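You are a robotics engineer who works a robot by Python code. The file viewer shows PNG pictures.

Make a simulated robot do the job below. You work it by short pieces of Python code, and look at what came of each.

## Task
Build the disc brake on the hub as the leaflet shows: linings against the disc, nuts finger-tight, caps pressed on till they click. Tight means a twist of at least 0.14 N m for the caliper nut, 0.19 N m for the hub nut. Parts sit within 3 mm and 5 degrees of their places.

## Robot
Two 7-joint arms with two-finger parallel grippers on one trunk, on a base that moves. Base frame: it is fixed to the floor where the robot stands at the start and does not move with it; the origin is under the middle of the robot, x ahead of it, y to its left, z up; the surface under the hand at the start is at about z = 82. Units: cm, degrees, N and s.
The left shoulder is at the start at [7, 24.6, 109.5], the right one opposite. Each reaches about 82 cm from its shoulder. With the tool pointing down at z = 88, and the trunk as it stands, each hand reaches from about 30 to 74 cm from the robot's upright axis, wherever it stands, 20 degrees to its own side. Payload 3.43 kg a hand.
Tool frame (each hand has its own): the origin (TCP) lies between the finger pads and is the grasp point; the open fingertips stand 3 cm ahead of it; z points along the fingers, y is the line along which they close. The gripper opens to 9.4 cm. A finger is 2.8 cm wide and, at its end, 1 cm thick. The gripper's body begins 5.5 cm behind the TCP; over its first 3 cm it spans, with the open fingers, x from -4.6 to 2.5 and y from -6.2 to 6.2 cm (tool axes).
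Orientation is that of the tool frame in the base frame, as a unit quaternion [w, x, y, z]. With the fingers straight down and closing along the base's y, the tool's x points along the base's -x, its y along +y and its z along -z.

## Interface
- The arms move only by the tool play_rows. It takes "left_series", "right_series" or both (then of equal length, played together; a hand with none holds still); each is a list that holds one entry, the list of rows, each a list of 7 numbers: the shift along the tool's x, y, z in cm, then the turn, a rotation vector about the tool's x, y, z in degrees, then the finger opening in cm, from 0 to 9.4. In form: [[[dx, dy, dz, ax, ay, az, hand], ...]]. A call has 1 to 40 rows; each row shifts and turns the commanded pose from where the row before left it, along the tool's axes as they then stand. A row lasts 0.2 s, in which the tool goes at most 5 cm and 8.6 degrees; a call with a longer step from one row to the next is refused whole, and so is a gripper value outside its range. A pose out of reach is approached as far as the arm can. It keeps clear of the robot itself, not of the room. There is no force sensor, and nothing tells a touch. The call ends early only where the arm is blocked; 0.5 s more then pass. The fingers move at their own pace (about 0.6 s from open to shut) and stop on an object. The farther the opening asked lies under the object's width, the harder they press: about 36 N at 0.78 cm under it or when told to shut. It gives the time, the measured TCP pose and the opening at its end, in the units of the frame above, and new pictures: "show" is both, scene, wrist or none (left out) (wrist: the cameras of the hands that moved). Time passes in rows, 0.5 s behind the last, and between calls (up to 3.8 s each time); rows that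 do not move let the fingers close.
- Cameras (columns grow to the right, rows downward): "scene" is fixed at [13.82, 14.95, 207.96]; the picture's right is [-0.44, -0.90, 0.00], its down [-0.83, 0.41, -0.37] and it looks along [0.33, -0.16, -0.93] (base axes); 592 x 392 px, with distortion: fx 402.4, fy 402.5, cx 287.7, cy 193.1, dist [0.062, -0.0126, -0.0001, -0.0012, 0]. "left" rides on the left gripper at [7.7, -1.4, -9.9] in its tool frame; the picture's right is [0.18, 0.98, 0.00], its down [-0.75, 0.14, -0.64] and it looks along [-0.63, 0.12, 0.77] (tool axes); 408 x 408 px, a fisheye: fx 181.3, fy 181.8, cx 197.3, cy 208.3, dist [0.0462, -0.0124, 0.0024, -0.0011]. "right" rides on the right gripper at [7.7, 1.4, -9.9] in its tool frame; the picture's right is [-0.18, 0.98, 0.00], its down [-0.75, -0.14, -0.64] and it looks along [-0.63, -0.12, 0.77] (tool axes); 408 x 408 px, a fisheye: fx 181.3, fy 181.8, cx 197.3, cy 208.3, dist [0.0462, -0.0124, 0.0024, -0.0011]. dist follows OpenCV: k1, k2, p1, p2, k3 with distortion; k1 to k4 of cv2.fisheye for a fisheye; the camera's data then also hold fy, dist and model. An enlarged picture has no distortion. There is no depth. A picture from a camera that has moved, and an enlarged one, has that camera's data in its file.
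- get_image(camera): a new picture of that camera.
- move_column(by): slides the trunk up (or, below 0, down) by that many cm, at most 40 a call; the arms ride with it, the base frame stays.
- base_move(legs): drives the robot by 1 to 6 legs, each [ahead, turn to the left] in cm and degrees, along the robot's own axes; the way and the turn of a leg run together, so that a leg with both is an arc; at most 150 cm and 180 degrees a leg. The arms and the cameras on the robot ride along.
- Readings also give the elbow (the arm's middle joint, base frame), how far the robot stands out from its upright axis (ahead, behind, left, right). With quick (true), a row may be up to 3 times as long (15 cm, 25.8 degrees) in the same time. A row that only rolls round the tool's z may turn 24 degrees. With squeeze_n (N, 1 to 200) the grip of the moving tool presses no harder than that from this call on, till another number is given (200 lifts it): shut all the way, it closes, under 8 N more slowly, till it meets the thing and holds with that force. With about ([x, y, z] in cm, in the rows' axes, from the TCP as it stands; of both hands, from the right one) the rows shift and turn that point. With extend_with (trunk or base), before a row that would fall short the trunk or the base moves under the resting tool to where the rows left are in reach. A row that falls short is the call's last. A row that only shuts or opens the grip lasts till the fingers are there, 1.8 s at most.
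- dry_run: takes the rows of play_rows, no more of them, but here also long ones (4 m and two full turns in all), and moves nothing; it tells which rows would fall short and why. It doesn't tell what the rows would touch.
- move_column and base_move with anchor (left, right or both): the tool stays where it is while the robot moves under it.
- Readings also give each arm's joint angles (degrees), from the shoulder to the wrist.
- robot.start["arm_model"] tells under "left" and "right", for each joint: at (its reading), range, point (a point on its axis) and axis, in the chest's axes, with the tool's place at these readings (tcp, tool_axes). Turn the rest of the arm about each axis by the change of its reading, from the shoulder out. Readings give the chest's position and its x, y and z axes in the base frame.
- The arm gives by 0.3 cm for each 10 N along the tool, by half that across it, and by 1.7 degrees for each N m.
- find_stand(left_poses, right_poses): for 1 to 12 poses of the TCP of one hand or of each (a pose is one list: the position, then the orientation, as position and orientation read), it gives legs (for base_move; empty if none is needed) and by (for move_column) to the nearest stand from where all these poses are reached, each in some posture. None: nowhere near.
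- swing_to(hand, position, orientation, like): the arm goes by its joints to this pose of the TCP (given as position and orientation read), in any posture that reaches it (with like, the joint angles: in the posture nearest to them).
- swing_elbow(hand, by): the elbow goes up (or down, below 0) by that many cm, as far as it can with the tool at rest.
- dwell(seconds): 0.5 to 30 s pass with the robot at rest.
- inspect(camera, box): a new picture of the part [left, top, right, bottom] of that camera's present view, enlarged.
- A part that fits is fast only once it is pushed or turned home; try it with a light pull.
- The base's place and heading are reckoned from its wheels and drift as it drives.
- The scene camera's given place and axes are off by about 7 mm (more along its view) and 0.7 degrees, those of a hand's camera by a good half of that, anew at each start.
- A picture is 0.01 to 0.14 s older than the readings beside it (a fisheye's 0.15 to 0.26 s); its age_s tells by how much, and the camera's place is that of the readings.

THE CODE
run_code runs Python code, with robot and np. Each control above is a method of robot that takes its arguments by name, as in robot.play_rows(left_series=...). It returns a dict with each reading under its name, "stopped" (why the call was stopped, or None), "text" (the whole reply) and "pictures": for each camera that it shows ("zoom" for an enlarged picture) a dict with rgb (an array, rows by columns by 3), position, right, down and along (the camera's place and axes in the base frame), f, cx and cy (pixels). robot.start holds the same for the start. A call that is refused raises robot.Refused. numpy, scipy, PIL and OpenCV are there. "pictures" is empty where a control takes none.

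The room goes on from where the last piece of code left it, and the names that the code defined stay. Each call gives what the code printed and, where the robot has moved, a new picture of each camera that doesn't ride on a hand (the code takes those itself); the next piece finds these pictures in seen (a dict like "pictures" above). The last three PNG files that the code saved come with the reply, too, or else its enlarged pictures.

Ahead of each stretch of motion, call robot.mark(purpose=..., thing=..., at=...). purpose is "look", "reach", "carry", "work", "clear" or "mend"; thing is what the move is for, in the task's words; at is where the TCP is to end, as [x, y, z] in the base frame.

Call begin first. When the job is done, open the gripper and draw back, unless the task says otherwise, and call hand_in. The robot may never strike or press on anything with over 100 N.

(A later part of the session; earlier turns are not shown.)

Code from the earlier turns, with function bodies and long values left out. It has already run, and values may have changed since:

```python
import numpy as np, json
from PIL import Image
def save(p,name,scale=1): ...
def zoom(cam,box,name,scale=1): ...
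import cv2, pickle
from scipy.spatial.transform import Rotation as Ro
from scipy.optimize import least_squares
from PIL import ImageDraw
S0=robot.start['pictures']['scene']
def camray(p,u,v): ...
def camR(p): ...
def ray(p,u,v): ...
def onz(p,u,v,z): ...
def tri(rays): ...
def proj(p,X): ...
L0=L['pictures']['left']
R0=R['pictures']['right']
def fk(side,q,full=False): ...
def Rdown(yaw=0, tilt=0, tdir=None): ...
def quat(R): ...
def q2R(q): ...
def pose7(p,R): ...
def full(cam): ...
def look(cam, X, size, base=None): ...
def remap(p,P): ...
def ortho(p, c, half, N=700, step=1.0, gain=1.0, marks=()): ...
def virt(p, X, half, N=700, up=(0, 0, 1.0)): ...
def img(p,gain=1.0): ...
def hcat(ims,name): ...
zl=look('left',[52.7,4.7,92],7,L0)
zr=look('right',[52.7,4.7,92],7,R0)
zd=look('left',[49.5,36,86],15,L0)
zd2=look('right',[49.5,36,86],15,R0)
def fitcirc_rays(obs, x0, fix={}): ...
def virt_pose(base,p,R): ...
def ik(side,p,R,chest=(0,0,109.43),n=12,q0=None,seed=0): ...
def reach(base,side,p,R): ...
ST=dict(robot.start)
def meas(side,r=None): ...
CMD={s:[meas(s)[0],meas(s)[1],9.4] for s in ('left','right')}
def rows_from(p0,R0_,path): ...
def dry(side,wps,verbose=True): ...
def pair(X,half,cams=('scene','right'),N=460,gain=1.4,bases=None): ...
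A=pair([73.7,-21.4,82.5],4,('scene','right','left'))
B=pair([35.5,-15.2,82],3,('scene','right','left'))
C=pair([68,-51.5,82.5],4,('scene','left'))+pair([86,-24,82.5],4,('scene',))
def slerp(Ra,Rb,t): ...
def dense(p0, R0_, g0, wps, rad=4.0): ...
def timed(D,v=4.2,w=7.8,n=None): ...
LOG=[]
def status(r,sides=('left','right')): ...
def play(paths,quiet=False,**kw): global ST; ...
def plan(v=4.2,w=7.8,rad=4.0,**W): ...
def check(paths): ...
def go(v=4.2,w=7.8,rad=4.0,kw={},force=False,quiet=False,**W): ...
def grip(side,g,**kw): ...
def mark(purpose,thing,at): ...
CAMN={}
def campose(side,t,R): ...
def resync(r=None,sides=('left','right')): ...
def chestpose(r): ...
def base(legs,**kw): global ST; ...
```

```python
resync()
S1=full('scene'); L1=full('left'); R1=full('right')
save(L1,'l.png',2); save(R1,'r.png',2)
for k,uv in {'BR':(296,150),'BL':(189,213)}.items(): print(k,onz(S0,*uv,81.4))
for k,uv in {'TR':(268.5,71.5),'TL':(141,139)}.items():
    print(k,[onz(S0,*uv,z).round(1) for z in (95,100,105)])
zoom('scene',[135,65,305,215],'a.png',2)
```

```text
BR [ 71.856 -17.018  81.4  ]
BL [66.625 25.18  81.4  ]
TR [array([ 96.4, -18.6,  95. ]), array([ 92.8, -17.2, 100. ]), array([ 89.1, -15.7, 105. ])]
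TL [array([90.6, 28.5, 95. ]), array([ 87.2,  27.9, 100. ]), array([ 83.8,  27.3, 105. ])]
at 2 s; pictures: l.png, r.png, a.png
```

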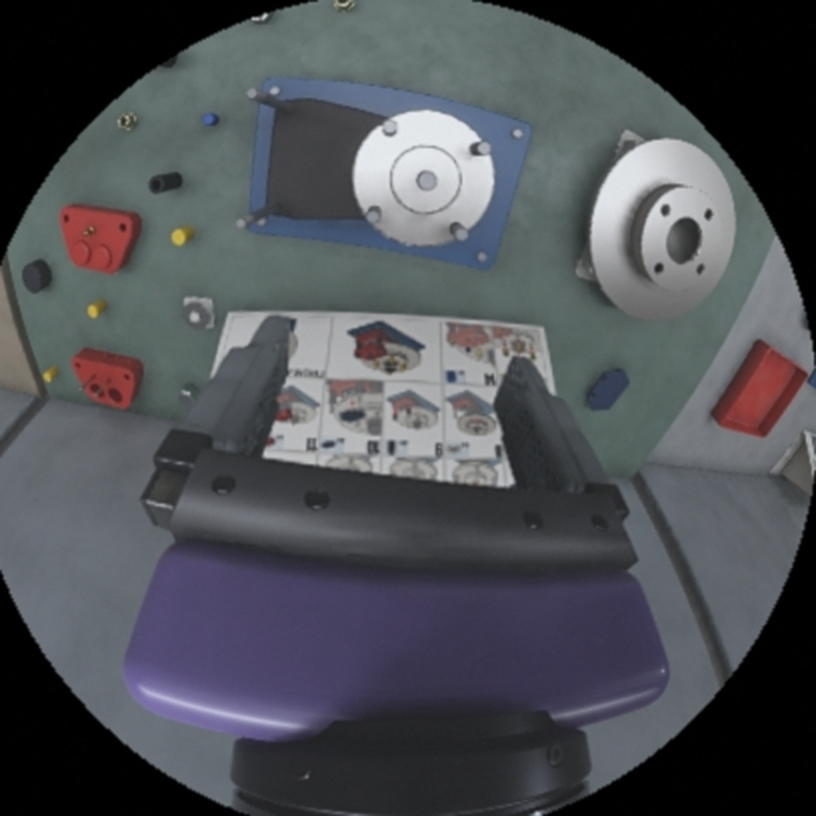

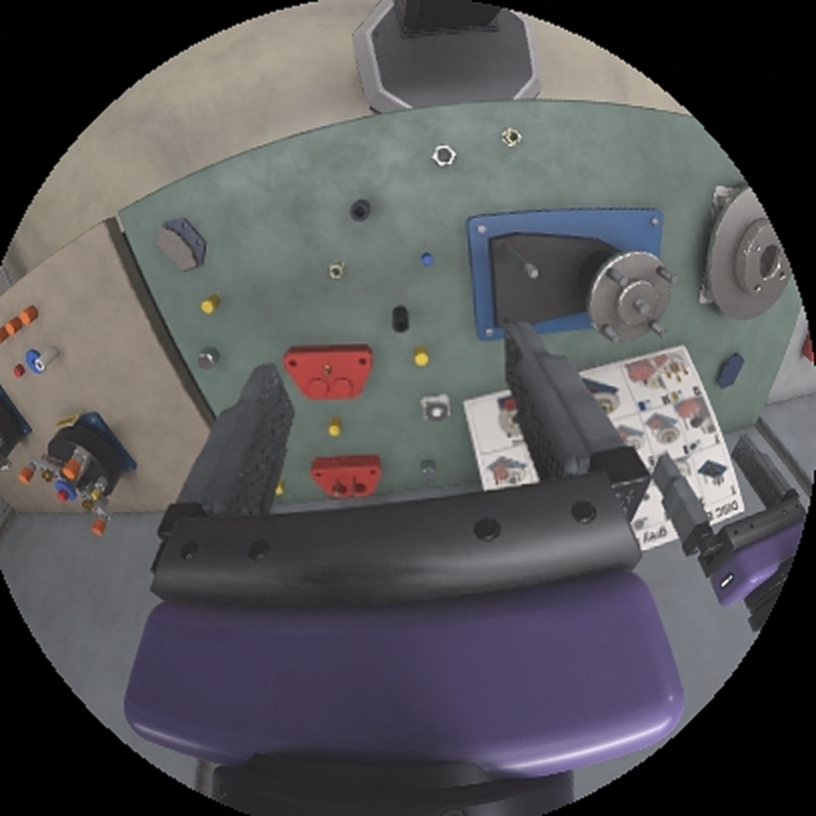

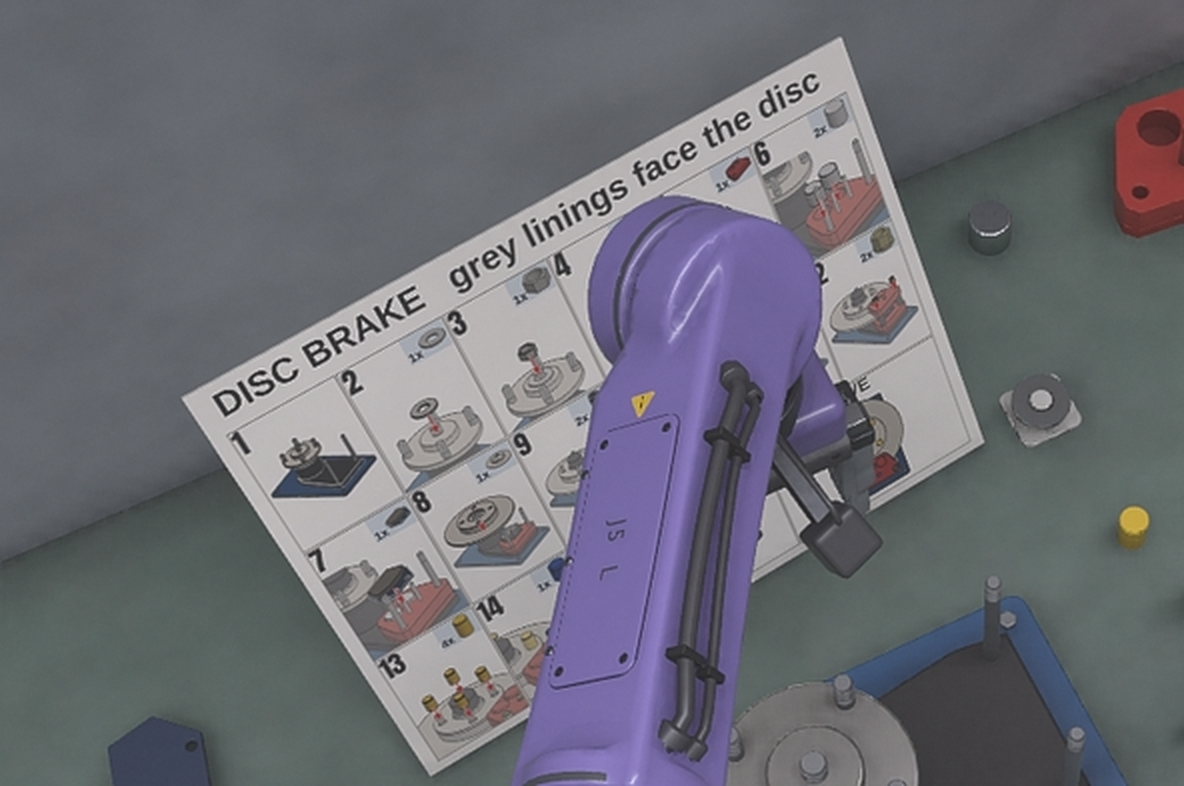

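```python
for s,p0,p1 in (('left',L0,L1),('right',R0,R1)):
    print(s,p0['position'],p1['position'],p1['position']-p0['position'],np.degrees(Ro.from_matrix(camR(p1)@camR(p0).T).as_rotvec()))
    t,R=meas(s); print('   ',R.T@(p1['position']-t))
LM={'hub':([52.6,4.75,94],6.5),'cN':([47.6,-10.1,93.5],2.5),'cF':([58,-10,93.5],2.5),'washer':([73.7,-21.4,82.8],3.5),'hubnut':([35.5,-15.2,82.3],2.5),'nut1':([34,-6.5,82],2.5),'nut2':([47.6,-31.4,82],2.5),'blue':([48.5,-19.4,82.3],2.5),'yel3':([62.6,-22.3,83.3],3),'sp1':([55.7,-24.2,84],3.5),'sp2':([40.3,-26.3,84],3.5),'disc':([49.1,36.2,88],7.5),'bolt':([45.2,-12.3,82.5],2.5)}
SN={}
def snap(tag,cam,names):
    b=full(cam); b['cam']=cam; d={'full':b,'cam':cam,'st':ST,'cmd':None if cam=='scene' else [np.array(CMD[cam][0]),CMD[cam][1].copy()]}
    for n in names:
        X,s=LM[n]; uv=proj(b,X)[0]
        if cam!='scene' and np.hypot(uv[0]-b['cx'],uv[1]-b['cy'])>180: continue
        try: d[n]=look(cam,X,s,b)
        except Exception as e: print(n,e)
    SN[tag]=d; return d
snap('L1','left',LM); snap('R1','right',LM); snap('S1','scene',LM)
SN['L0']={'full':L0,'cam':'left','hub':zl,'disc':zd,'st':robot.start}; SN['R0']={'full':R0,'cam':'right','hub':zr,'disc':zd2,'st':robot.start}
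print([list(SN[k].keys()) for k in SN])
LPARK=((55,21.5,96.5),Rdown(-30,20,-90))
paths=plan(right=[((66,-21.4,101),Rdown(-25),6.5),((73,-21.4,91),Rdown(-30))],left=[((56,19,108),Rdown(-20,12,-90)),LPARK],rad=8)
print(check(paths)['text'],len(paths['left']))
```

```text
left [ 44.63   2.1  124.75] [ 51.03   2.2  124.84] [6.4  0.1  0.09] [ 0.    -0.086  0.059]
    [ 7.753 -1.475 -9.909]
right [ 28.21 -21.1  129.85] [ 34.6  -21.02 129.9 ] [6.39 0.08 0.05] [-0.057 -0.237 -0.128]
    [ 7.777  1.496 -9.919]
[['full', 'cam', 'st', 'cmd', 'hub', 'cN', 'cF', 'washer', 'blue', 'yel3', 'sp1', 'disc', 'bolt'], ['full', 'cam', 'st', 'cmd', 'hub', 'cN', 'cF', 'washer', 'hubnut', 'nut1', 'nut2', 'blue', 'yel3', 'sp1', 'sp2', 'bolt'], ['full', 'cam', 'st', 'cmd', 'hub', 'cN', 'cF', 'washer', 'hubnut', 'nut1', 'nut2', 'blue', 'yel3', 'sp1', 'sp2', 'disc', 'bolt'], ['full', 'cam', 'hub', 'disc', 'st'], ['full', 'cam', 'hub', 'disc', 'st']]
every row is in reach 12
at 2 s; pictures: scene, 120_zoom.png, 121_zoom.png, 122_zoom.png
```

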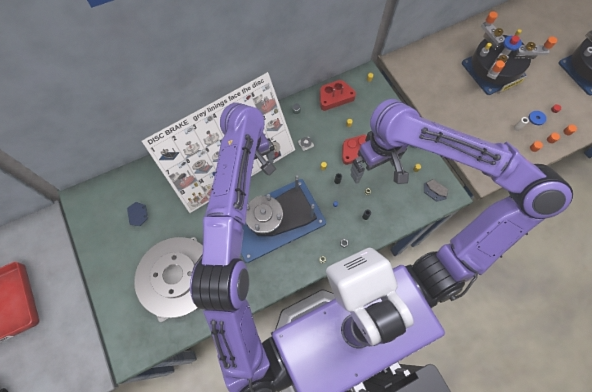

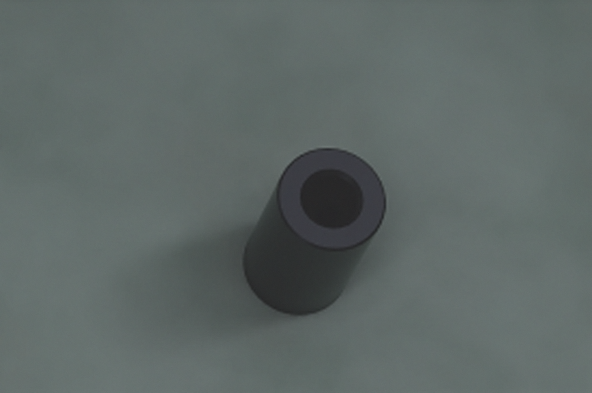

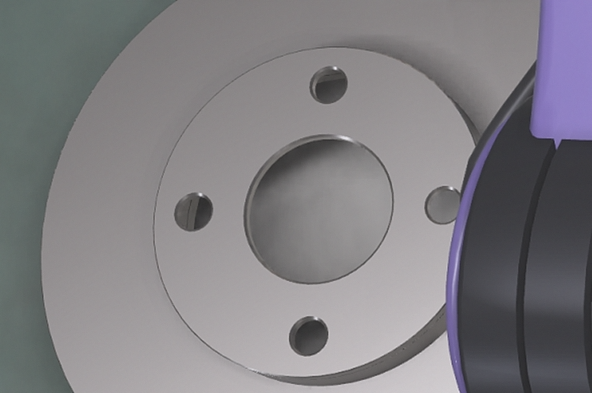

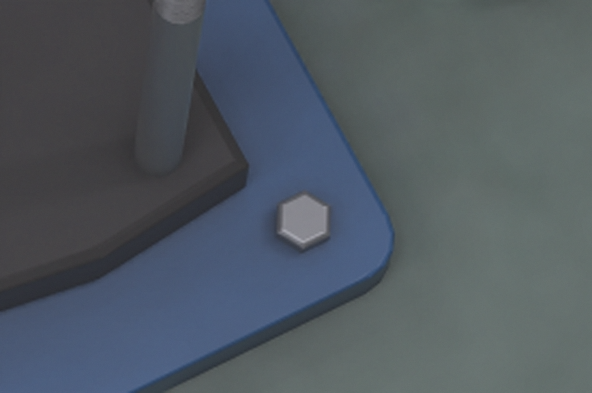

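```python
LPARK=((55,24.5,97),Rdown(-30,20,-90))
mark('reach','washer',[73.7,-21.4,85.3])
r=go(right=[((66,-21.4,101),Rdown(-25),6.5),((73,-21.4,91),Rdown(-30))],left=[((56,21,108),Rdown(-20,12,-90),1.0),LPARK],rad=8)
snap('L2','left',LM); snap('R2','right',LM)
save(SN['L2']['full'],'l.png',2); save(SN['R2']['full'],'r.png',2)
hcat([img(SN['R2']['washer']).resize((700,700),Image.LANCZOS),img(virt(SN['L2']['hub'],[52.6,4.75,94],6.5))],'a.png')
```

```text
NOT MOVED: every row is in reach
Traceback (most recent call last):
  File "code20", line 4, in <module>
    r=go(right=[((66,-21.4,101),Rdown(-25),6.5),((73,-21.4,91),Rdown(-30))],left=[((56,21,108),Rdown(-20,12,-90),1.0),LPARK],rad=8)
  File "code16", line 59, in go
    if not r['every row is in reach'] and not force: print('NOT MOVED:',r['text']); raise RuntimeError('reach')
                                                                                    ^^^^^^^^^^^^^^^^^^^^^^^^^^^
RuntimeError: reach
at 2 s; pictures: scene
```

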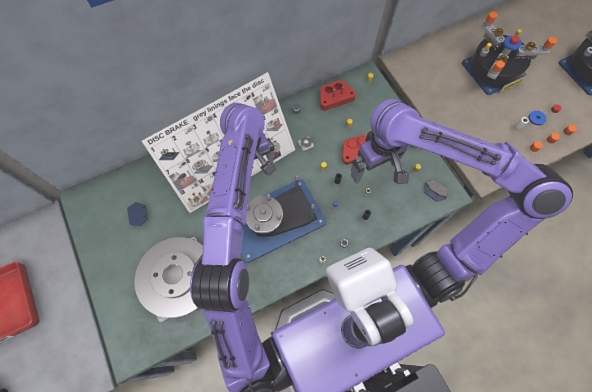

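```python
def go(v=4.2,w=7.8,rad=4.0,kw={},force=False,quiet=False,**W):
    paths=plan(v,w,rad,**W); r=check(paths)
    if 'every row is in reach' not in r['text'] and not force: print('NOT MOVED:',r['text']); raise RuntimeError('reach')
    return play(paths,quiet,**kw)
mark('reach','washer',[73.7,-21.4,85.3])
r=go(right=[((66,-21.4,101),Rdown(-25),6.5),((73,-21.4,91),Rdown(-30))],left=[((56,21,108),Rdown(-20,12,-90),1.0),LPARK],rad=8)
snap('L2','left',LM); snap('R2','right',LM)
save(SN['L2']['full'],'l.png',2); save(SN['R2']['full'],'r.png',2)
hcat([img(SN['R2']['washer']).resize((700,700),Image.LANCZOS),img(virt(SN['L2']['hub'],[52.6,4.75,94],6.5))],'a.png')
```

```text
right at [ 73.03 -21.49  90.84] err [ 0.03 -0.09 -0.16] rot [ 0.36  0.02 -0.02] gap 6.5 q [105.8, 18.0, 52.8, 48.1, -28.7, -92.8, 79.1]
left at [55.23 24.38 96.89] err [ 0.23 -0.12 -0.11] rot [-0.18 -0.13 -0.25] gap 1.03 q [149.8, 45.2, 22.3, 106.3, -16.4, -68.2, 8.6]
t 4.7 stopped None chest [6.54, -0.03, 109.43]
at 5 s; pictures: scene, l.png, r.png, a.png
```

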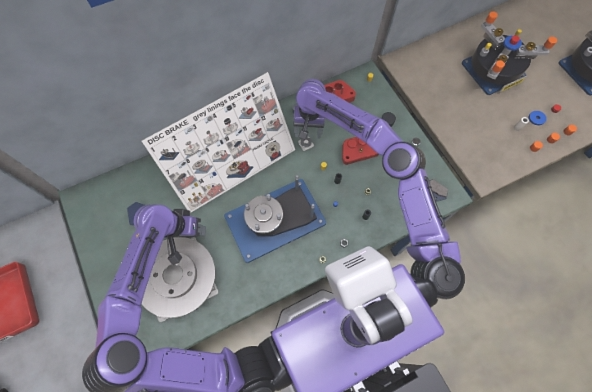

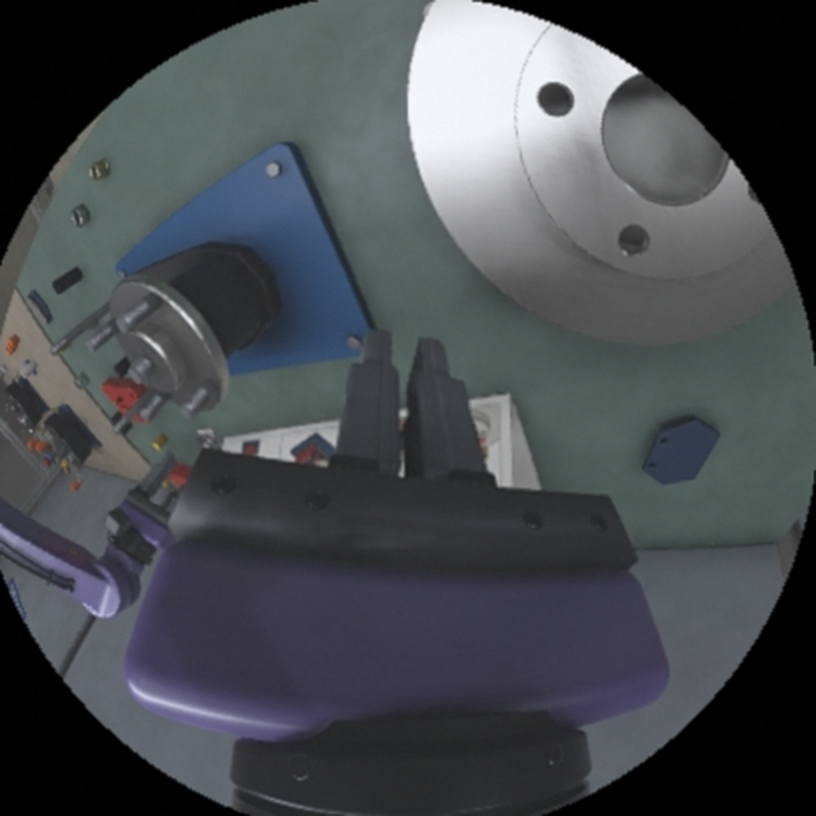

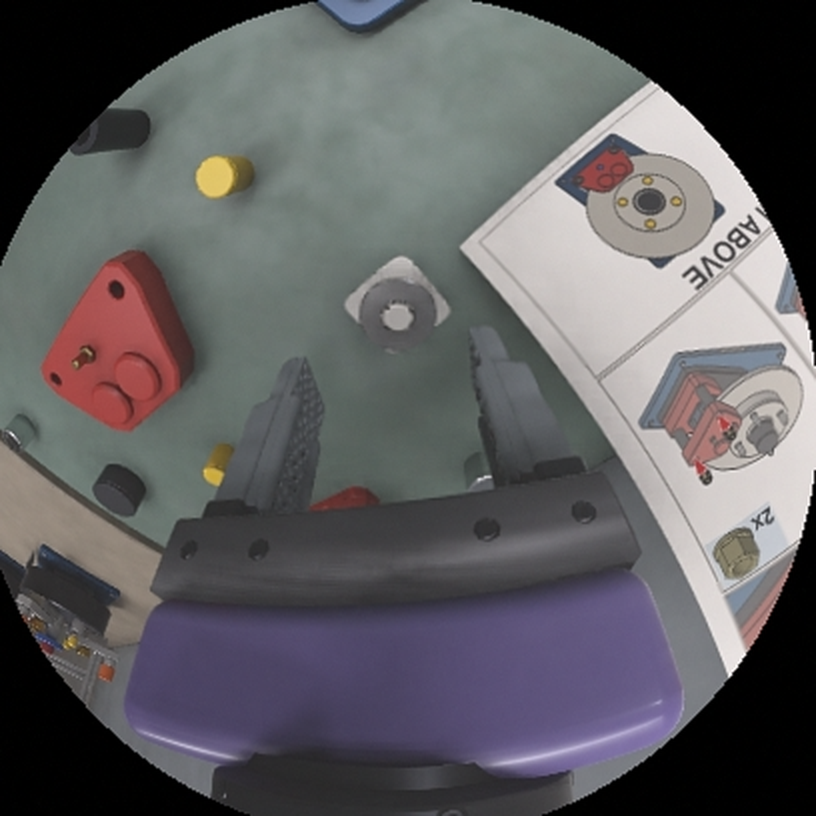

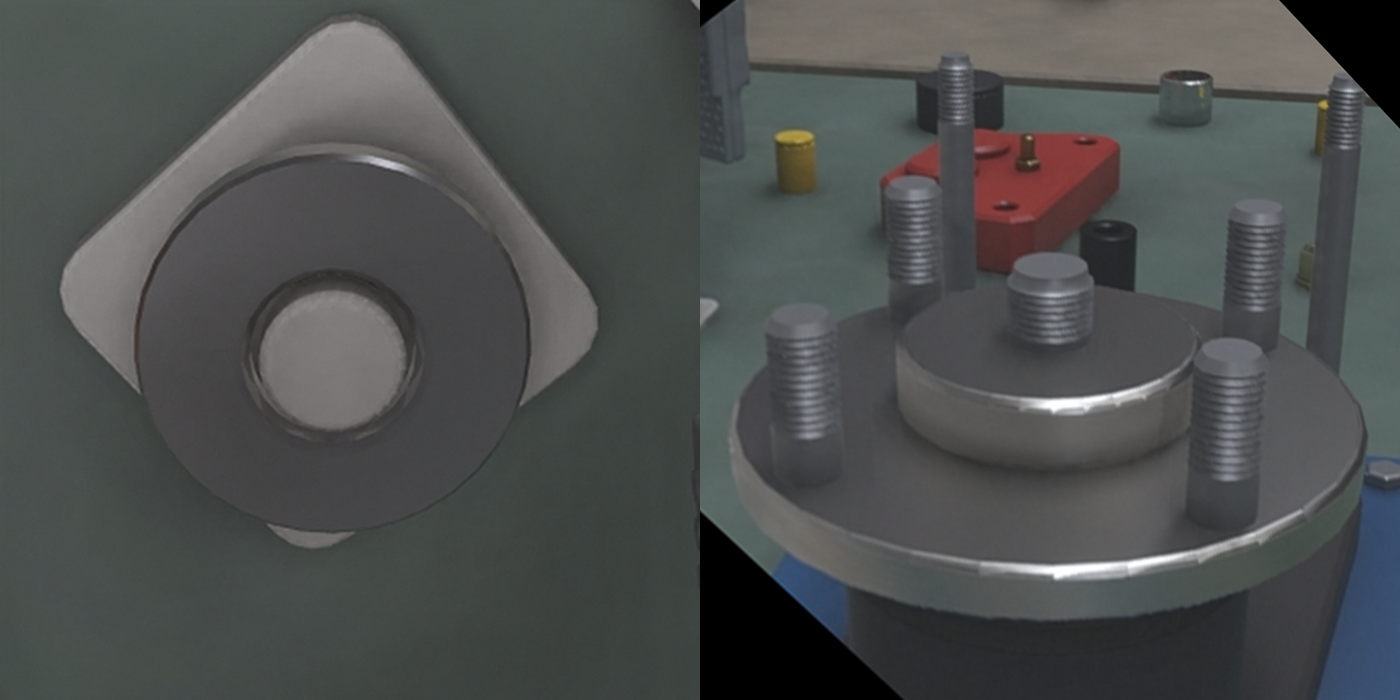

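```python
snap('S2','scene',LM)
def leafview(box,name):
    z=robot.inspect(camera='scene',box=box)['pictures']['zoom']; img(z,1.3).resize((1480,982),Image.LANCZOS).rotate(-27,Image.BICUBIC,expand=False).save(name)
leafview([200,115,275,165],'a.png'); leafview([215,135,300,192],'b.png'); leafview([165,145,245,198],'c.png')
```

```text
at 5 s; pictures: a.png, b.png, c.png
```

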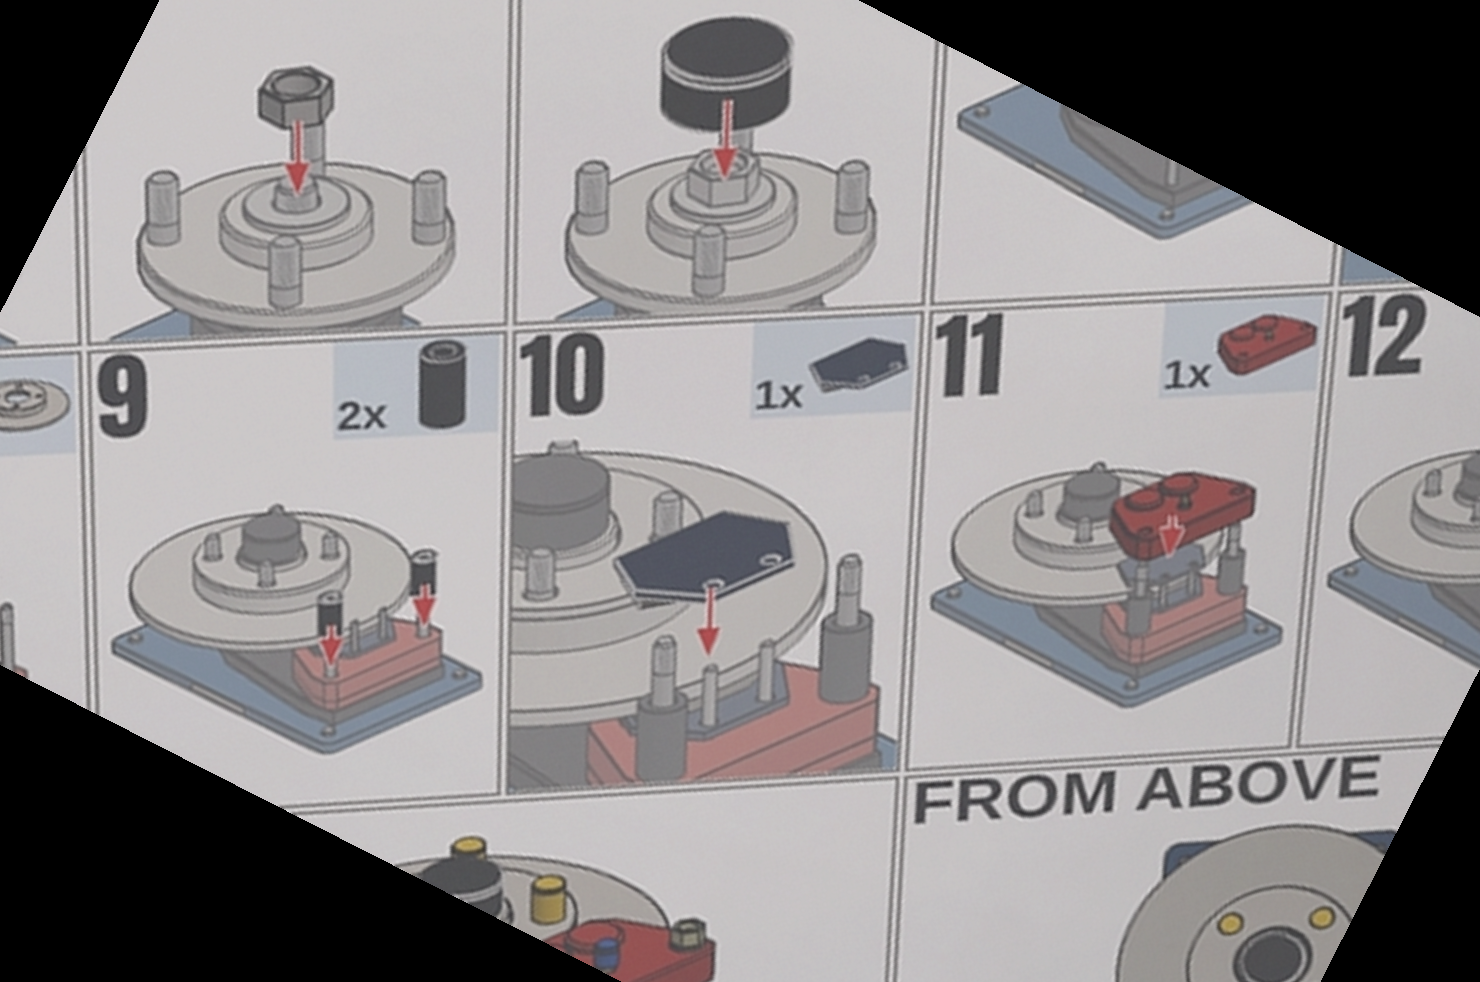

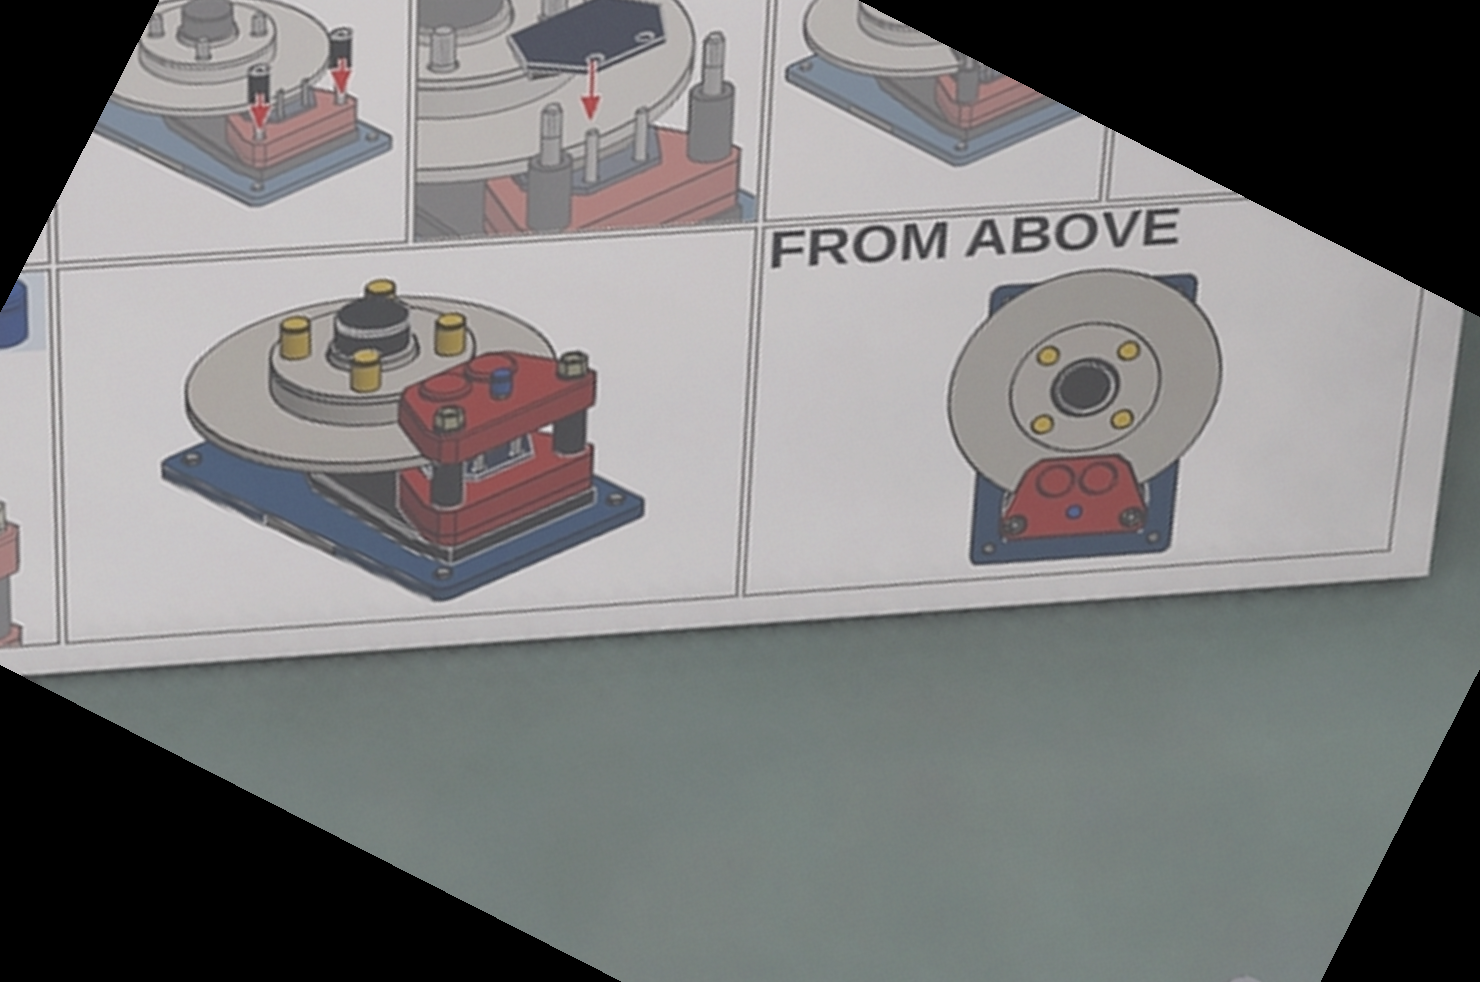

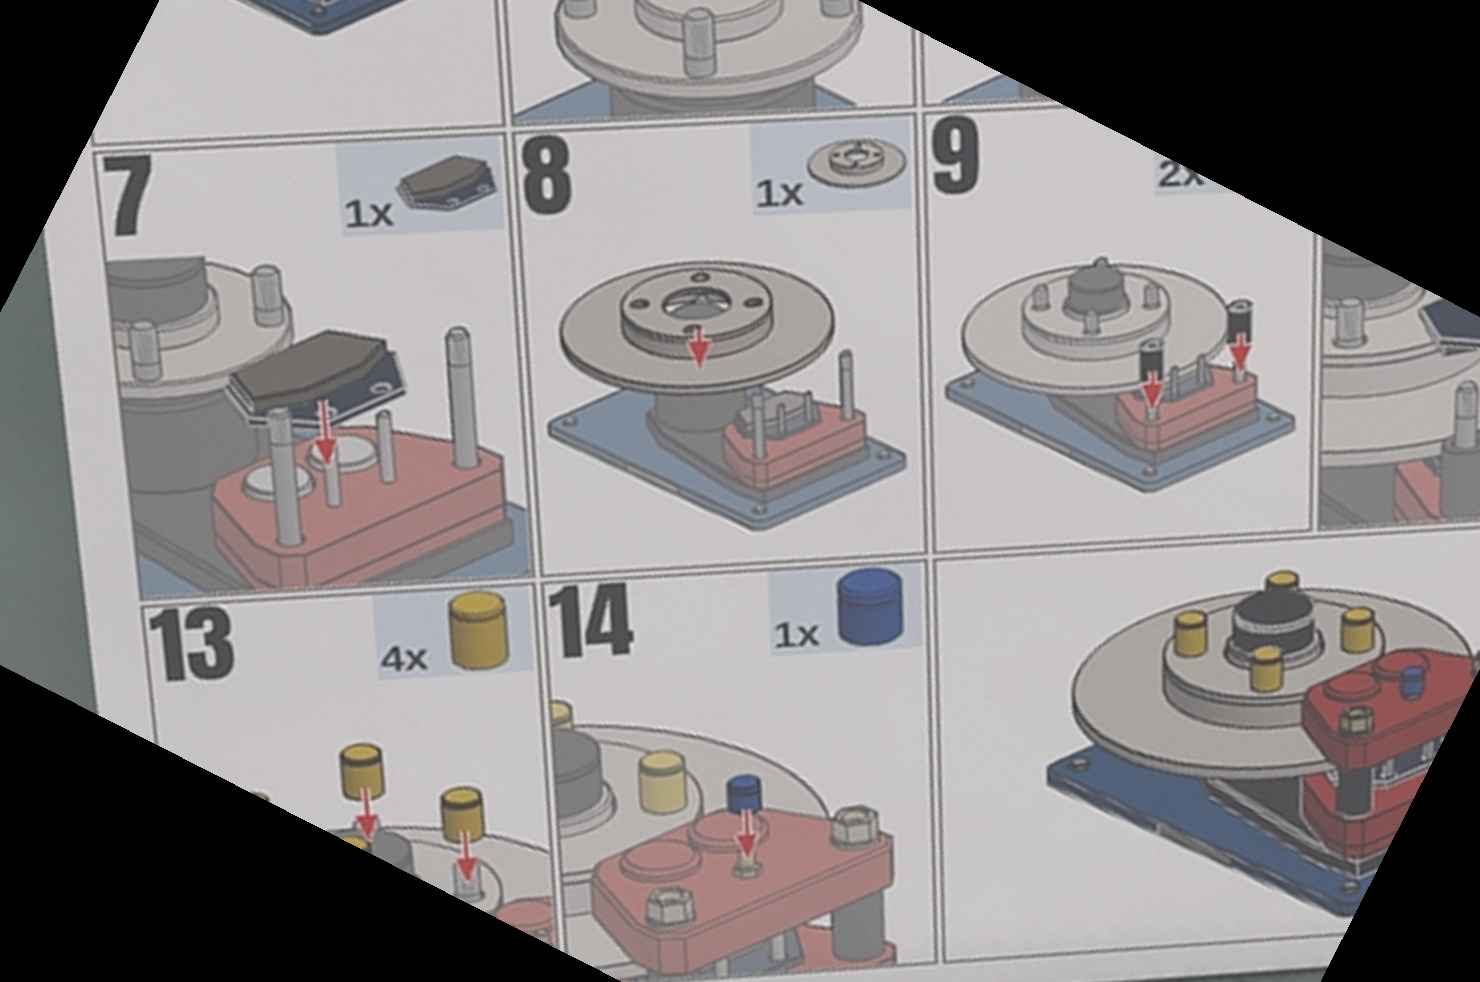

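```python
from scipy import ndimage as ndi
def plane_img(p,c,half,res):
    n=int(2*half/res)|1; s=(np.arange(n)-(n-1)/2)*res
    Xs,Ys=np.meshgrid(c[0]+s,c[1]+s,indexing='ij'); P=np.dstack([Xs,Ys,np.full_like(Xs,c[2])])
    uv=proj(p,P.reshape(-1,3)).reshape(n,n,2); H,W=p['rgb'].shape[:2]
    ok=(uv[...,0]>1)&(uv[...,0]<W-2)&(uv[...,1]>1)&(uv[...,1]<H-2)
    im=cv2.remap(p['rgb'].astype(np.float32),uv[...,0].astype(np.float32),uv[...,1].astype(np.float32),cv2.INTER_CUBIC,borderMode=cv2.BORDER_REPLICATE)
    return im,ok,s
def circ(p,X,r,search=0.5,dr=0.06,arc=None,sat=6.0):
    # finds a level circle of radius about r near X on the plane z=X[2]; arc: list of (from,to) degrees
    X=np.array(X,float); res=max(0.01,r/80); half=r+search+dr+0.15
    im,ok,s=plane_img(p,X,half,res); n=len(s)
    px=np.linalg.norm(X-p['position'])/p['f']; sg=max(0.7*px/res,1.0)
    gx=np.dstack([ndi.gaussian_filter(im[...,k],sg,order=(1,0)) for k in range(3)])*ok[...,None]*sg
    gy=np.dstack([ndi.gaussian_filter(im[...,k],sg,order=(0,1)) for k in range(3)])*ok[...,None]*sg
    A=np.arange(0,360,5.)
    if arc is not None: A=np.array([a for a in A if any(((a-lo)%360)<=((hi-lo)%360) for lo,hi in arc)])
    A=np.radians(A); ca,sa=np.cos(A),np.sin(A)
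    G=[(lambda g:g/(g+sat))(np.maximum(np.linalg.norm(gx*c+gy*s_,axis=2)-0.7*np.linalg.norm(-gx*s_+gy*c,axis=2),0)).astype(np.float32) for c,s_ in zip(ca,sa)]
    m=int(search/res); c0=(n-1)//2; best=(-1,)
    for rr in np.arange(r-dr,r+dr+1e-9,max(res,dr/4)):
        acc=np.zeros((2*m+1,2*m+1),np.float32)
        for g,c,s_ in zip(G,ca,sa):
            i=c0+int(round(rr*c/res)); j=c0+int(round(rr*s_/res)); acc+=g[i-m:i+m+1,j-m:j+m+1]
        k=np.unravel_index(acc.argmax(),acc.shape)
        if acc[k]>best[0]: best=(acc[k],(k[0]-m)*res,(k[1]-m)*res,rr)
    x=np.array(best[1:]); w=max(2.0*sg*res,0.03)
    for it in range(2):
        t=np.linspace(-w,w,21); pts=[]; wt=[]
        for c,s_ in zip(ca,sa):
            I=c0+(x[0]+(x[2]+t)*c)/res; J=c0+(x[1]+(x[2]+t)*s_)/res
            v=np.sqrt(sum((ndi.map_coordinates(gx[...,k],[I,J],order=1)*c+ndi.map_coordinates(gy[...,k],[I,J],order=1)*s_)**2 for k in range(3)))
            k=v.argmax()
            if 0<k<20:
                d=0.5*(v[k-1]-v[k+1])/(v[k-1]-2*v[k]+v[k+1]-1e-9); rr=x[2]+t[k]+d*(t[1]-t[0])
                pts.append((x[0]+rr*c,x[1]+rr*s_)); wt.append(v[k]/(v[k]+sat/2))
        if len(pts)<8: break
        pts=np.array(pts); wt=np.array(wt)
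        x=least_squares(lambda y:np.r_[wt*(np.hypot(*(pts-y[:2]).T)-y[2]),0.3*(y[2]-r)],x,loss='cauchy',f_scale=max(0.4*px,0.006)).x
    return np.array([X[0]+x[0],X[1]+x[1],X[2]]),float(x[2]),float(best[0]/len(A))
def tile(p,C,r,label,N=170,half=None):
    I=ortho(p,C,half or r*1.7,N,step=0,gain=1.4,marks=[(C[0],C[1],r)]); ImageDraw.Draw(I).text((2,2),label,fill=(255,255,0)); return I
def mosaic(ts,name,cols=8):
    N=ts[0].width; I=Image.new('RGB',(N*cols,N*((len(ts)-1)//cols+1)))
    for i,t in enumerate(ts): I.paste(t,((i%cols)*N,(i//cols)*N))
    I.save(name)
PT={'spindle':([52.6,4.73,95.55],0.69,'hub'),'wFL':([56.17,8.29,95.6],0.49,'hub'),'wFR':([56.17,1.2,95.6],0.49,'hub'),'wNL':([49.11,8.33,95.6],0.49,'hub'),'wNR':([49.11,1.22,95.6],0.49,'hub'),
'cN':([47.6,-9.8,94.0],0.35,'cN'),'cF':([58,-9.8,94.0],0.35,'cF'),'washer':([73.6,-21.35,82.7],1.99,'washer'),'hubnut':([35.5,-15.2,82.4],0.9,'hubnut'),'yel3':([62.5,-22.2,83.8],0.87,'yel3'),'sp1':([55.7,-24.2,85.2],0.55,'sp1'),'sp2':([40.3,-26.3,85.2],0.55,'sp2'),'blue':([48.5,-19.4,82.6],0.6,'blue'),
'h1':([51.25,40.76,88],0.75,'disc'),'h2':([53.62,33.9,88],0.75,'disc'),'h3':([47.03,31.66,88],0.75,'disc'),'h4':([44.6,38.3,88],0.75,'disc')}
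def inview(p,X,m=8):
    uv=proj(p,X)[0]; H,W=p['rgb'].shape[:2]; return m<uv[0]<W-m and m<uv[1]<H-m and (np.array(X)-p['position'])@p['along']>0
OB={}; ts=[]
for tag in ['L0','R0','L1','R1','L2','R2','S1','S2']:
    for n,(X,r,src) in PT.items():
        if src in SN[tag] and inview(SN[tag][src],X):
            X=np.array(X)+([-0.6,-0.45,0] if tag[0]=='S' else 0)
            C,rr,sc=circ(SN[tag][src],X,r,search=0.6); OB[tag,n]=ray(SN[tag][src],*proj(SN[tag][src],C)[0])[1]
            ts.append(tile(SN[tag][src],C,rr,'%s %s %.2f %.2f'%(tag,n,rr,sc),140))
mosaic(ts,'a.png',11)
```

```text
at 5 s; pictures: a.png
```

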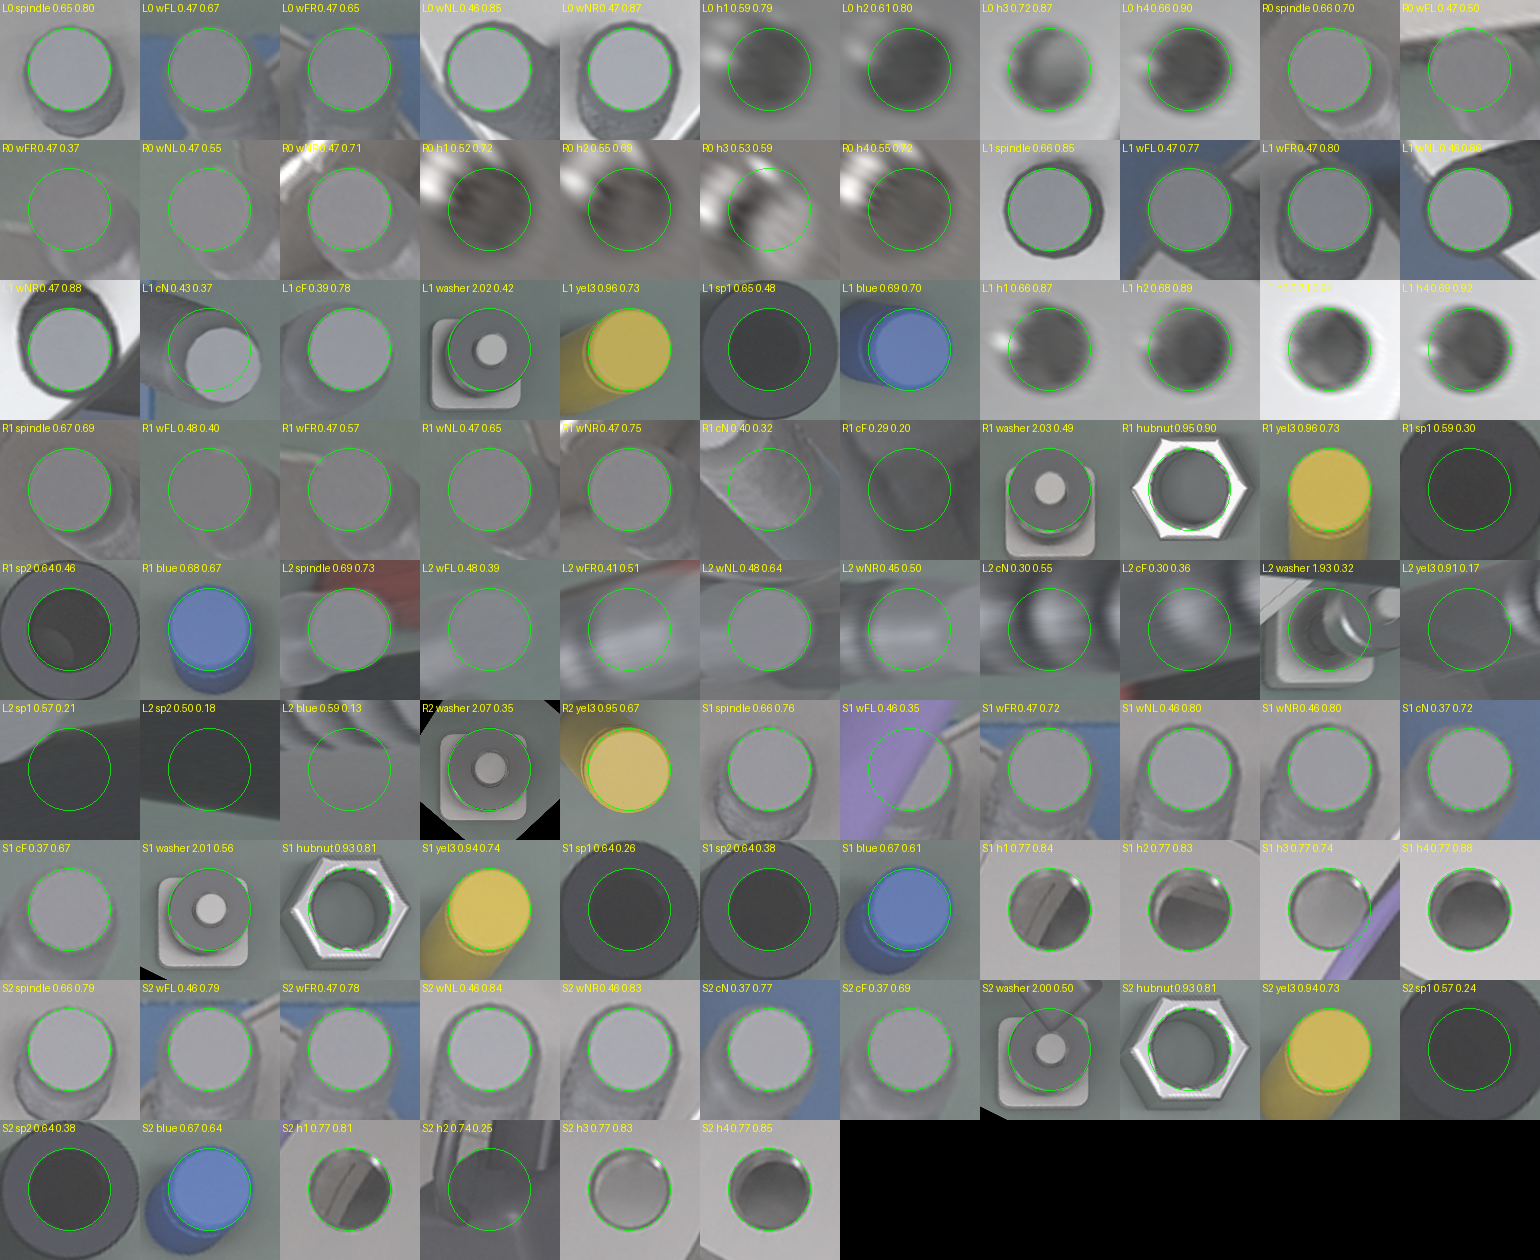

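```python
def rv(a): return Ro.from_rotvec(np.radians(a)).as_matrix()
def nominal():
    for s in ('left','right'):
        T=[];Q=[]
        for d in SN.values():
            if d['cam']==s:
                t,R=meas(s,d['st']); T.append(R.T@(d['full']['position']-t)); Q.append(R.T@camR(d['full']))
        n=len(T); sg=-1 if s=='left' else 1
        CAMN[s]=((np.sum(T,0)+3*np.array([7.72,1.43*sg,-9.9]))/(n+3),Ro.from_matrix(np.array(Q)).mean().as_matrix())
def toolpose(d):
    s=d['cam']; t,R=meas(s,d['st']); R2=camR(d['full'])@CAMN[s][1].T; Rm=slerp(R,R2,0.5)
    t2=d['full']['position']-R2@CAMN[s][0]; return (t+t2)/2,Rm
nominal(); print(CAMN)
STAND=1
for k in SN: SN[k].setdefault('stand',0 if k[1]=='0' else 1)
HE={'left':np.zeros(6),'right':np.zeros(6),'scene':np.zeros(6)}; NZ={}; OFF={0:np.zeros(3),1:np.zeros(3)}; XP={n:np.array(v[0],float) for n,v in PT.items()}
def toolW(tag,nz=None,off=None):
    d=SN[tag]; t,R=d.setdefault('tp',None) or toolpose(d); d['tp']=(t,R)
    nz=NZ.get(tag,np.zeros(6)) if nz is None else nz; off=OFF[d['stand']] if off is None else off
    t=t+nz[:3]; R=rv(nz[3:])@R; Z=rv([0,0,off[2]]); c=np.array([52.,0,0])
    return Z@(t-c)+c+[off[0],off[1],0],Z@R
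def camW(tag,he=None,nz=None,off=None):
    d=SN[tag]; s=d['cam']; he=HE[s] if he is None else he
    if s=='scene': return S0['position']+he[:3],rv(he[3:])@camR(S0)
    t,R=toolW(tag,nz,off); return t+R@(CAMN[s][0]+he[:3]),R@rv(he[3:])@CAMN[s][1]
def cal(tag,p):
    if isinstance(p,str): p=SN[tag][p]
    o,R=camW(tag); q=dict(p); q.update(position=o,right=R[:,0],down=R[:,1],along=R[:,2]); return q
OBS={}
def addobs(tag,n,p,C,sig=1.0):
    OBS[tag,n]=(camray(p,*proj(p,C)[0]),sig)
EXTRA=[]
def BA(verbose=True):
    tags=sorted({t for t,n in OBS if SN[t]['cam']!='scene'}); names=sorted({n for t,n in OBS}); stands=[s for s in OFF if s!=1]
    cams=['left','right','scene']; x0=np.concatenate([HE[c] for c in cams]+[NZ.get(t,np.zeros(6)) for t in tags]+[OFF[s] for s in stands]+[XP[n] for n in names])
    it={t:18+6*i for i,t in enumerate(tags)}; b=18+6*len(tags); ist={s:b+3*i for i,s in enumerate(stands)}; b+=3*len(stands); ip={n:b+3*i for i,n in enumerate(names)}
    keys=list(OBS); alltags=sorted({t for t,n in OBS}); Dd=np.array([OBS[k][0] for k in keys]); sg=np.array([OBS[k][1] for k in keys])
    ti=np.array([alltags.index(k[0]) for k in keys]); pi=np.array([ip[k[1]] for k in keys]); isS=np.array([SN[k[0]]['cam']=='scene' for k in keys])
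    E1=np.cross(Dd,[0,1,0.]); E1/=np.linalg.norm(E1,axis=1)[:,None]; E2=np.cross(Dd,E1); X0=np.concatenate([XP[n] for n in names])
    def parts(x):
        O=[];RR=[]
        for t in alltags:
            c=SN[t]['cam']; he=x[6*cams.index(c):][:6]
            if c=='scene': o,R=camW(t,he)
            else: s=SN[t]['stand']; o,R=camW(t,he,x[it[t]:][:6],x[ist[s]:][:3] if s in ist else np.zeros(3))
            O.append(o);RR.append(R)
        V=np.einsum('ni,nij->nj',x[pi[:,None]+np.arange(3)]-np.array(O)[ti],np.array(RR)[ti]); dist=np.linalg.norm(V,axis=1)
        return np.c_[(V*E1).sum(1),(V*E2).sum(1)],dist
    def f(x):
        e,dist=parts(x); s=sg*np.hypot(0.008,dist*np.where(isS,0.00015,0.0005)); e=(e/s[:,None]).ravel(); e=np.sign(e)*np.sqrt(2*4*(np.sqrt(1+e*e/4)-1))
        pr=[x[0:3]/.25,x[3:6]/.3,x[6:9]/.25,x[9:12]/.3,x[12:15]/.8,x[15:18]/.5]+[x[it[t]:][:6]/[.035,.035,.035,.08,.08,.08] for t in tags]+[x[ist[s]:][:3]/[.5,.5,.6] for s in stands]+[(x[b:]-X0)/5]
        g=lambda n:x[ip[n]:][:3]
        ex=[np.atleast_1d(fn(g,x)) for fn in EXTRA]
        return np.concatenate([e]+pr+ex)
    s=least_squares(f,x0,x_scale='jac',max_nfev=30); x=s.x; cov=np.linalg.inv(s.jac.T@s.jac); sd=np.sqrt(np.diag(cov))
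    for i,c in enumerate(cams):
        HE[c]=x[6*i:][:6].copy()
        if verbose: print(c,HE[c],'+-',sd[6*i:][:6].round(2))
    for t in tags: NZ[t]=x[it[t]:][:6].copy()
    for st in stands: OFF[st]=x[ist[st]:][:3].copy()
    for n in names: XP[n]=x[ip[n]:][:3].copy()
    e,dist=parts(x); en=np.linalg.norm(e,axis=1)
    if verbose:
        print('OFF',OFF,'cost',round(s.cost,1),'n',len(keys),'med',np.median(en).round(3))
        print('big',[(k,round(v,2)) for k,v in zip(keys,en) if v>0.07])
        if verbose>1:
            for n in names: print(n,XP[n],sd[ip[n]:][:3].round(2))
            for t in tags: print(t,NZ[t])
bad={('R0','h1'),('R0','h2'),('R0','h3'),('R0','h4'),('L0','h1'),('L0','h2'),('L0','h3'),('L0','h4'),('L1','cN'),('R1','cN'),('R1','cF'),('S2','h2'),('S1','wFL')}|{('L2',n) for n in PT if n not in('spindle','wFL','wNL')}|{('L1',n) for n in('h1','h2','h3','h4')}
for (tag,n),d in OB.items():
    if (tag,n) in bad or tag=='S2' and ('S1',n) in OB and ('S1',n) not in bad: continue
    OBS[tag,n]=(camR(SN[tag][PT[n][2]]).T@d,2.0 if n in('yel3','blue','washer','hubnut') else 1.0)
def hubshape(g,x):
    W=np.array([g(n) for n in('wFL','wFR','wNR','wNL')]); c=g('spindle')
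    return np.r_[(W[:,2]-W[:,2].mean())/.01,(W[:,:2].mean(0)-c[:2])/.01,(np.hypot(*(W[:,:2]-c[:2]).T)-5)/.01,(g('cN')[2]-g('cF')[2])/.01,(g('sp1')[2]-g('sp2')[2])/.02]
EXTRA=[hubshape]
BA(2)
```

```text
{'left': (array([ 7.737, -1.461, -9.919]), array([[ 0.183, -0.754, -0.631],
       [ 0.983,  0.14 ,  0.117],
       [ 0.   , -0.642,  0.767]])), 'right': (array([ 7.727,  1.462, -9.919]), array([[-0.184, -0.753, -0.631],
       [ 0.983, -0.142, -0.117],
       [-0.001, -0.642,  0.766]]))}
left [ 0.094 -0.562 -0.448 -0.158  0.42  -0.019] +- [0.13 0.13 0.16 0.14 0.15 0.11]
right [ 0.183 -0.143  0.026 -0.259  0.187  0.139] +- [0.11 0.14 0.16 0.14 0.13 0.11]
scene [-0.95  -0.281  0.166  0.235 -0.586 -0.143] +- [0.3  0.34 0.26 0.16 0.15 0.11]
OFF {0: array([-0.199,  0.052,  0.002]), 1: array([0., 0., 0.])} cost 25.0 n 53 med 0.01
big [(('R1', 'yel3'), np.float64(0.07)), (('S1', 'washer'), np.float64(0.08))]
blue [ 47.845 -19.286  83.409] [0.13 0.13 0.21]
cF [57.248 -9.551 96.256] [0.12 0.12 0.21]
cN [46.84  -9.549 96.256] [0.12 0.13 0.21]
h1 [50.891 40.574 87.846] [1.49 1.02 4.67]
h2 [53.31  33.89  87.894] [1.58 0.76 4.69]
h3 [46.634 31.465 87.862] [1.35 0.68 4.77]
h4 [44.199 38.138 87.864] [1.25 0.94 4.75]
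hubnut [ 34.976 -15.295  83.382] [0.14 0.14 0.24]
sp1 [ 55.085 -24.089  86.278] [0.12 0.12 0.19]
sp2 [ 39.748 -26.123  86.277] [0.13 0.13 0.19]
spindle [52.045  4.459 95.935] [0.12 0.12 0.16]
wFL [55.584  7.988 96.133] [0.12 0.11 0.16]
wFR [55.582  0.927 96.128] [0.12 0.11 0.16]
wNL [48.513  7.993 96.119] [0.12 0.12 0.16]
wNR [48.508  0.933 96.125] [0.12 0.12 0.16]
washer [ 72.686 -21.113  83.77 ] [0.14 0.12 0.24]
yel3 [ 61.809 -22.262  84.526] [0.13 0.11 0.18]
L0 [-0.003 -0.014  0.027 -0.025 -0.001  0.015]
L1 [ 0.047 -0.01   0.026 -0.012 -0.047  0.016]
L2 [-0.033  0.018 -0.053  0.091  0.032 -0.035]
R0 [ 0.002  0.015  0.016  0.075 -0.03   0.002]
R1 [ 0.011 -0.002 -0.022 -0.041  0.026 -0.007]
R2 [-0.022 -0.005  0.006 -0.004  0.018 -0.002]
at 5 s; pictures: none, as the robot has not moved
```

```python
def toolpt(tag,q):
    t,R=toolW(tag); return t+R@np.array(q,float)
def lookc(tag,X,size):
    # enlarged picture by the calibrated camera of this snapshot (robot must still stand there)
    b=cal(tag,'full'); z=look(SN[tag]['cam'],X,size,b); return cal(tag,z)
def drawpts(p,Ps,gain=1.5,col=(0,255,0),lines=False):
    I=img(p,gain) if isinstance(p,dict) else None; D=ImageDraw.Draw(I)
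    for P in Ps:
        uv=proj(p,np.array(P))
        if len(uv)>1: D.line([tuple(a) for a in uv],fill=col)
        else: u,v=uv[0]; D.line([(u-4,v),(u+4,v)],fill=col); D.line([(u,v-4),(u,v+4)],fill=col)
    return I
def fingerbox(tag,g,sgn):
    return [[toolpt(tag,(x,sgn*g/2,z)) for x,z in ((1.4,-2),(1.4,3),(-1.4,3),(-1.4,-2))],[toolpt(tag,(x,sgn*(g/2+y),3)) for x,y in ((1.4,0),(1.4,1),(-1.4,1),(-1.4,0))]]
ims=[]; FV={}
for tag,g,sgn in (('R2',6.5,-1),('R2',6.5,1),('L2',1.03,0)):
    X=toolpt(tag,(0,sgn*g/2,2)); z=lookc(tag,X,3.2); v=virt(z,X,2.6,520,up=-toolW(tag)[1][:,2]); FV[tag,sgn]=v
    ims.append(drawpts(v,fingerbox(tag,g,sgn or 1)+fingerbox(tag,g,sgn or -1),1.8))
hcat(ims,'a.png')
X=toolpt('R2',(0,0,0)); z=lookc('L2',X,8); v=virt(z,X,7,700); z2=lookc('S2',X,8); v2=virt(z2,X,7,700)
hcat([drawpts(v,fingerbox('R2',6.5,1)+fingerbox('R2',6.5,-1)),drawpts(v2,fingerbox('R2',6.5,1)+fingerbox('R2',6.5,-1))],'b.png')
```

```text
at 5 s; pictures: a.png, b.png
```

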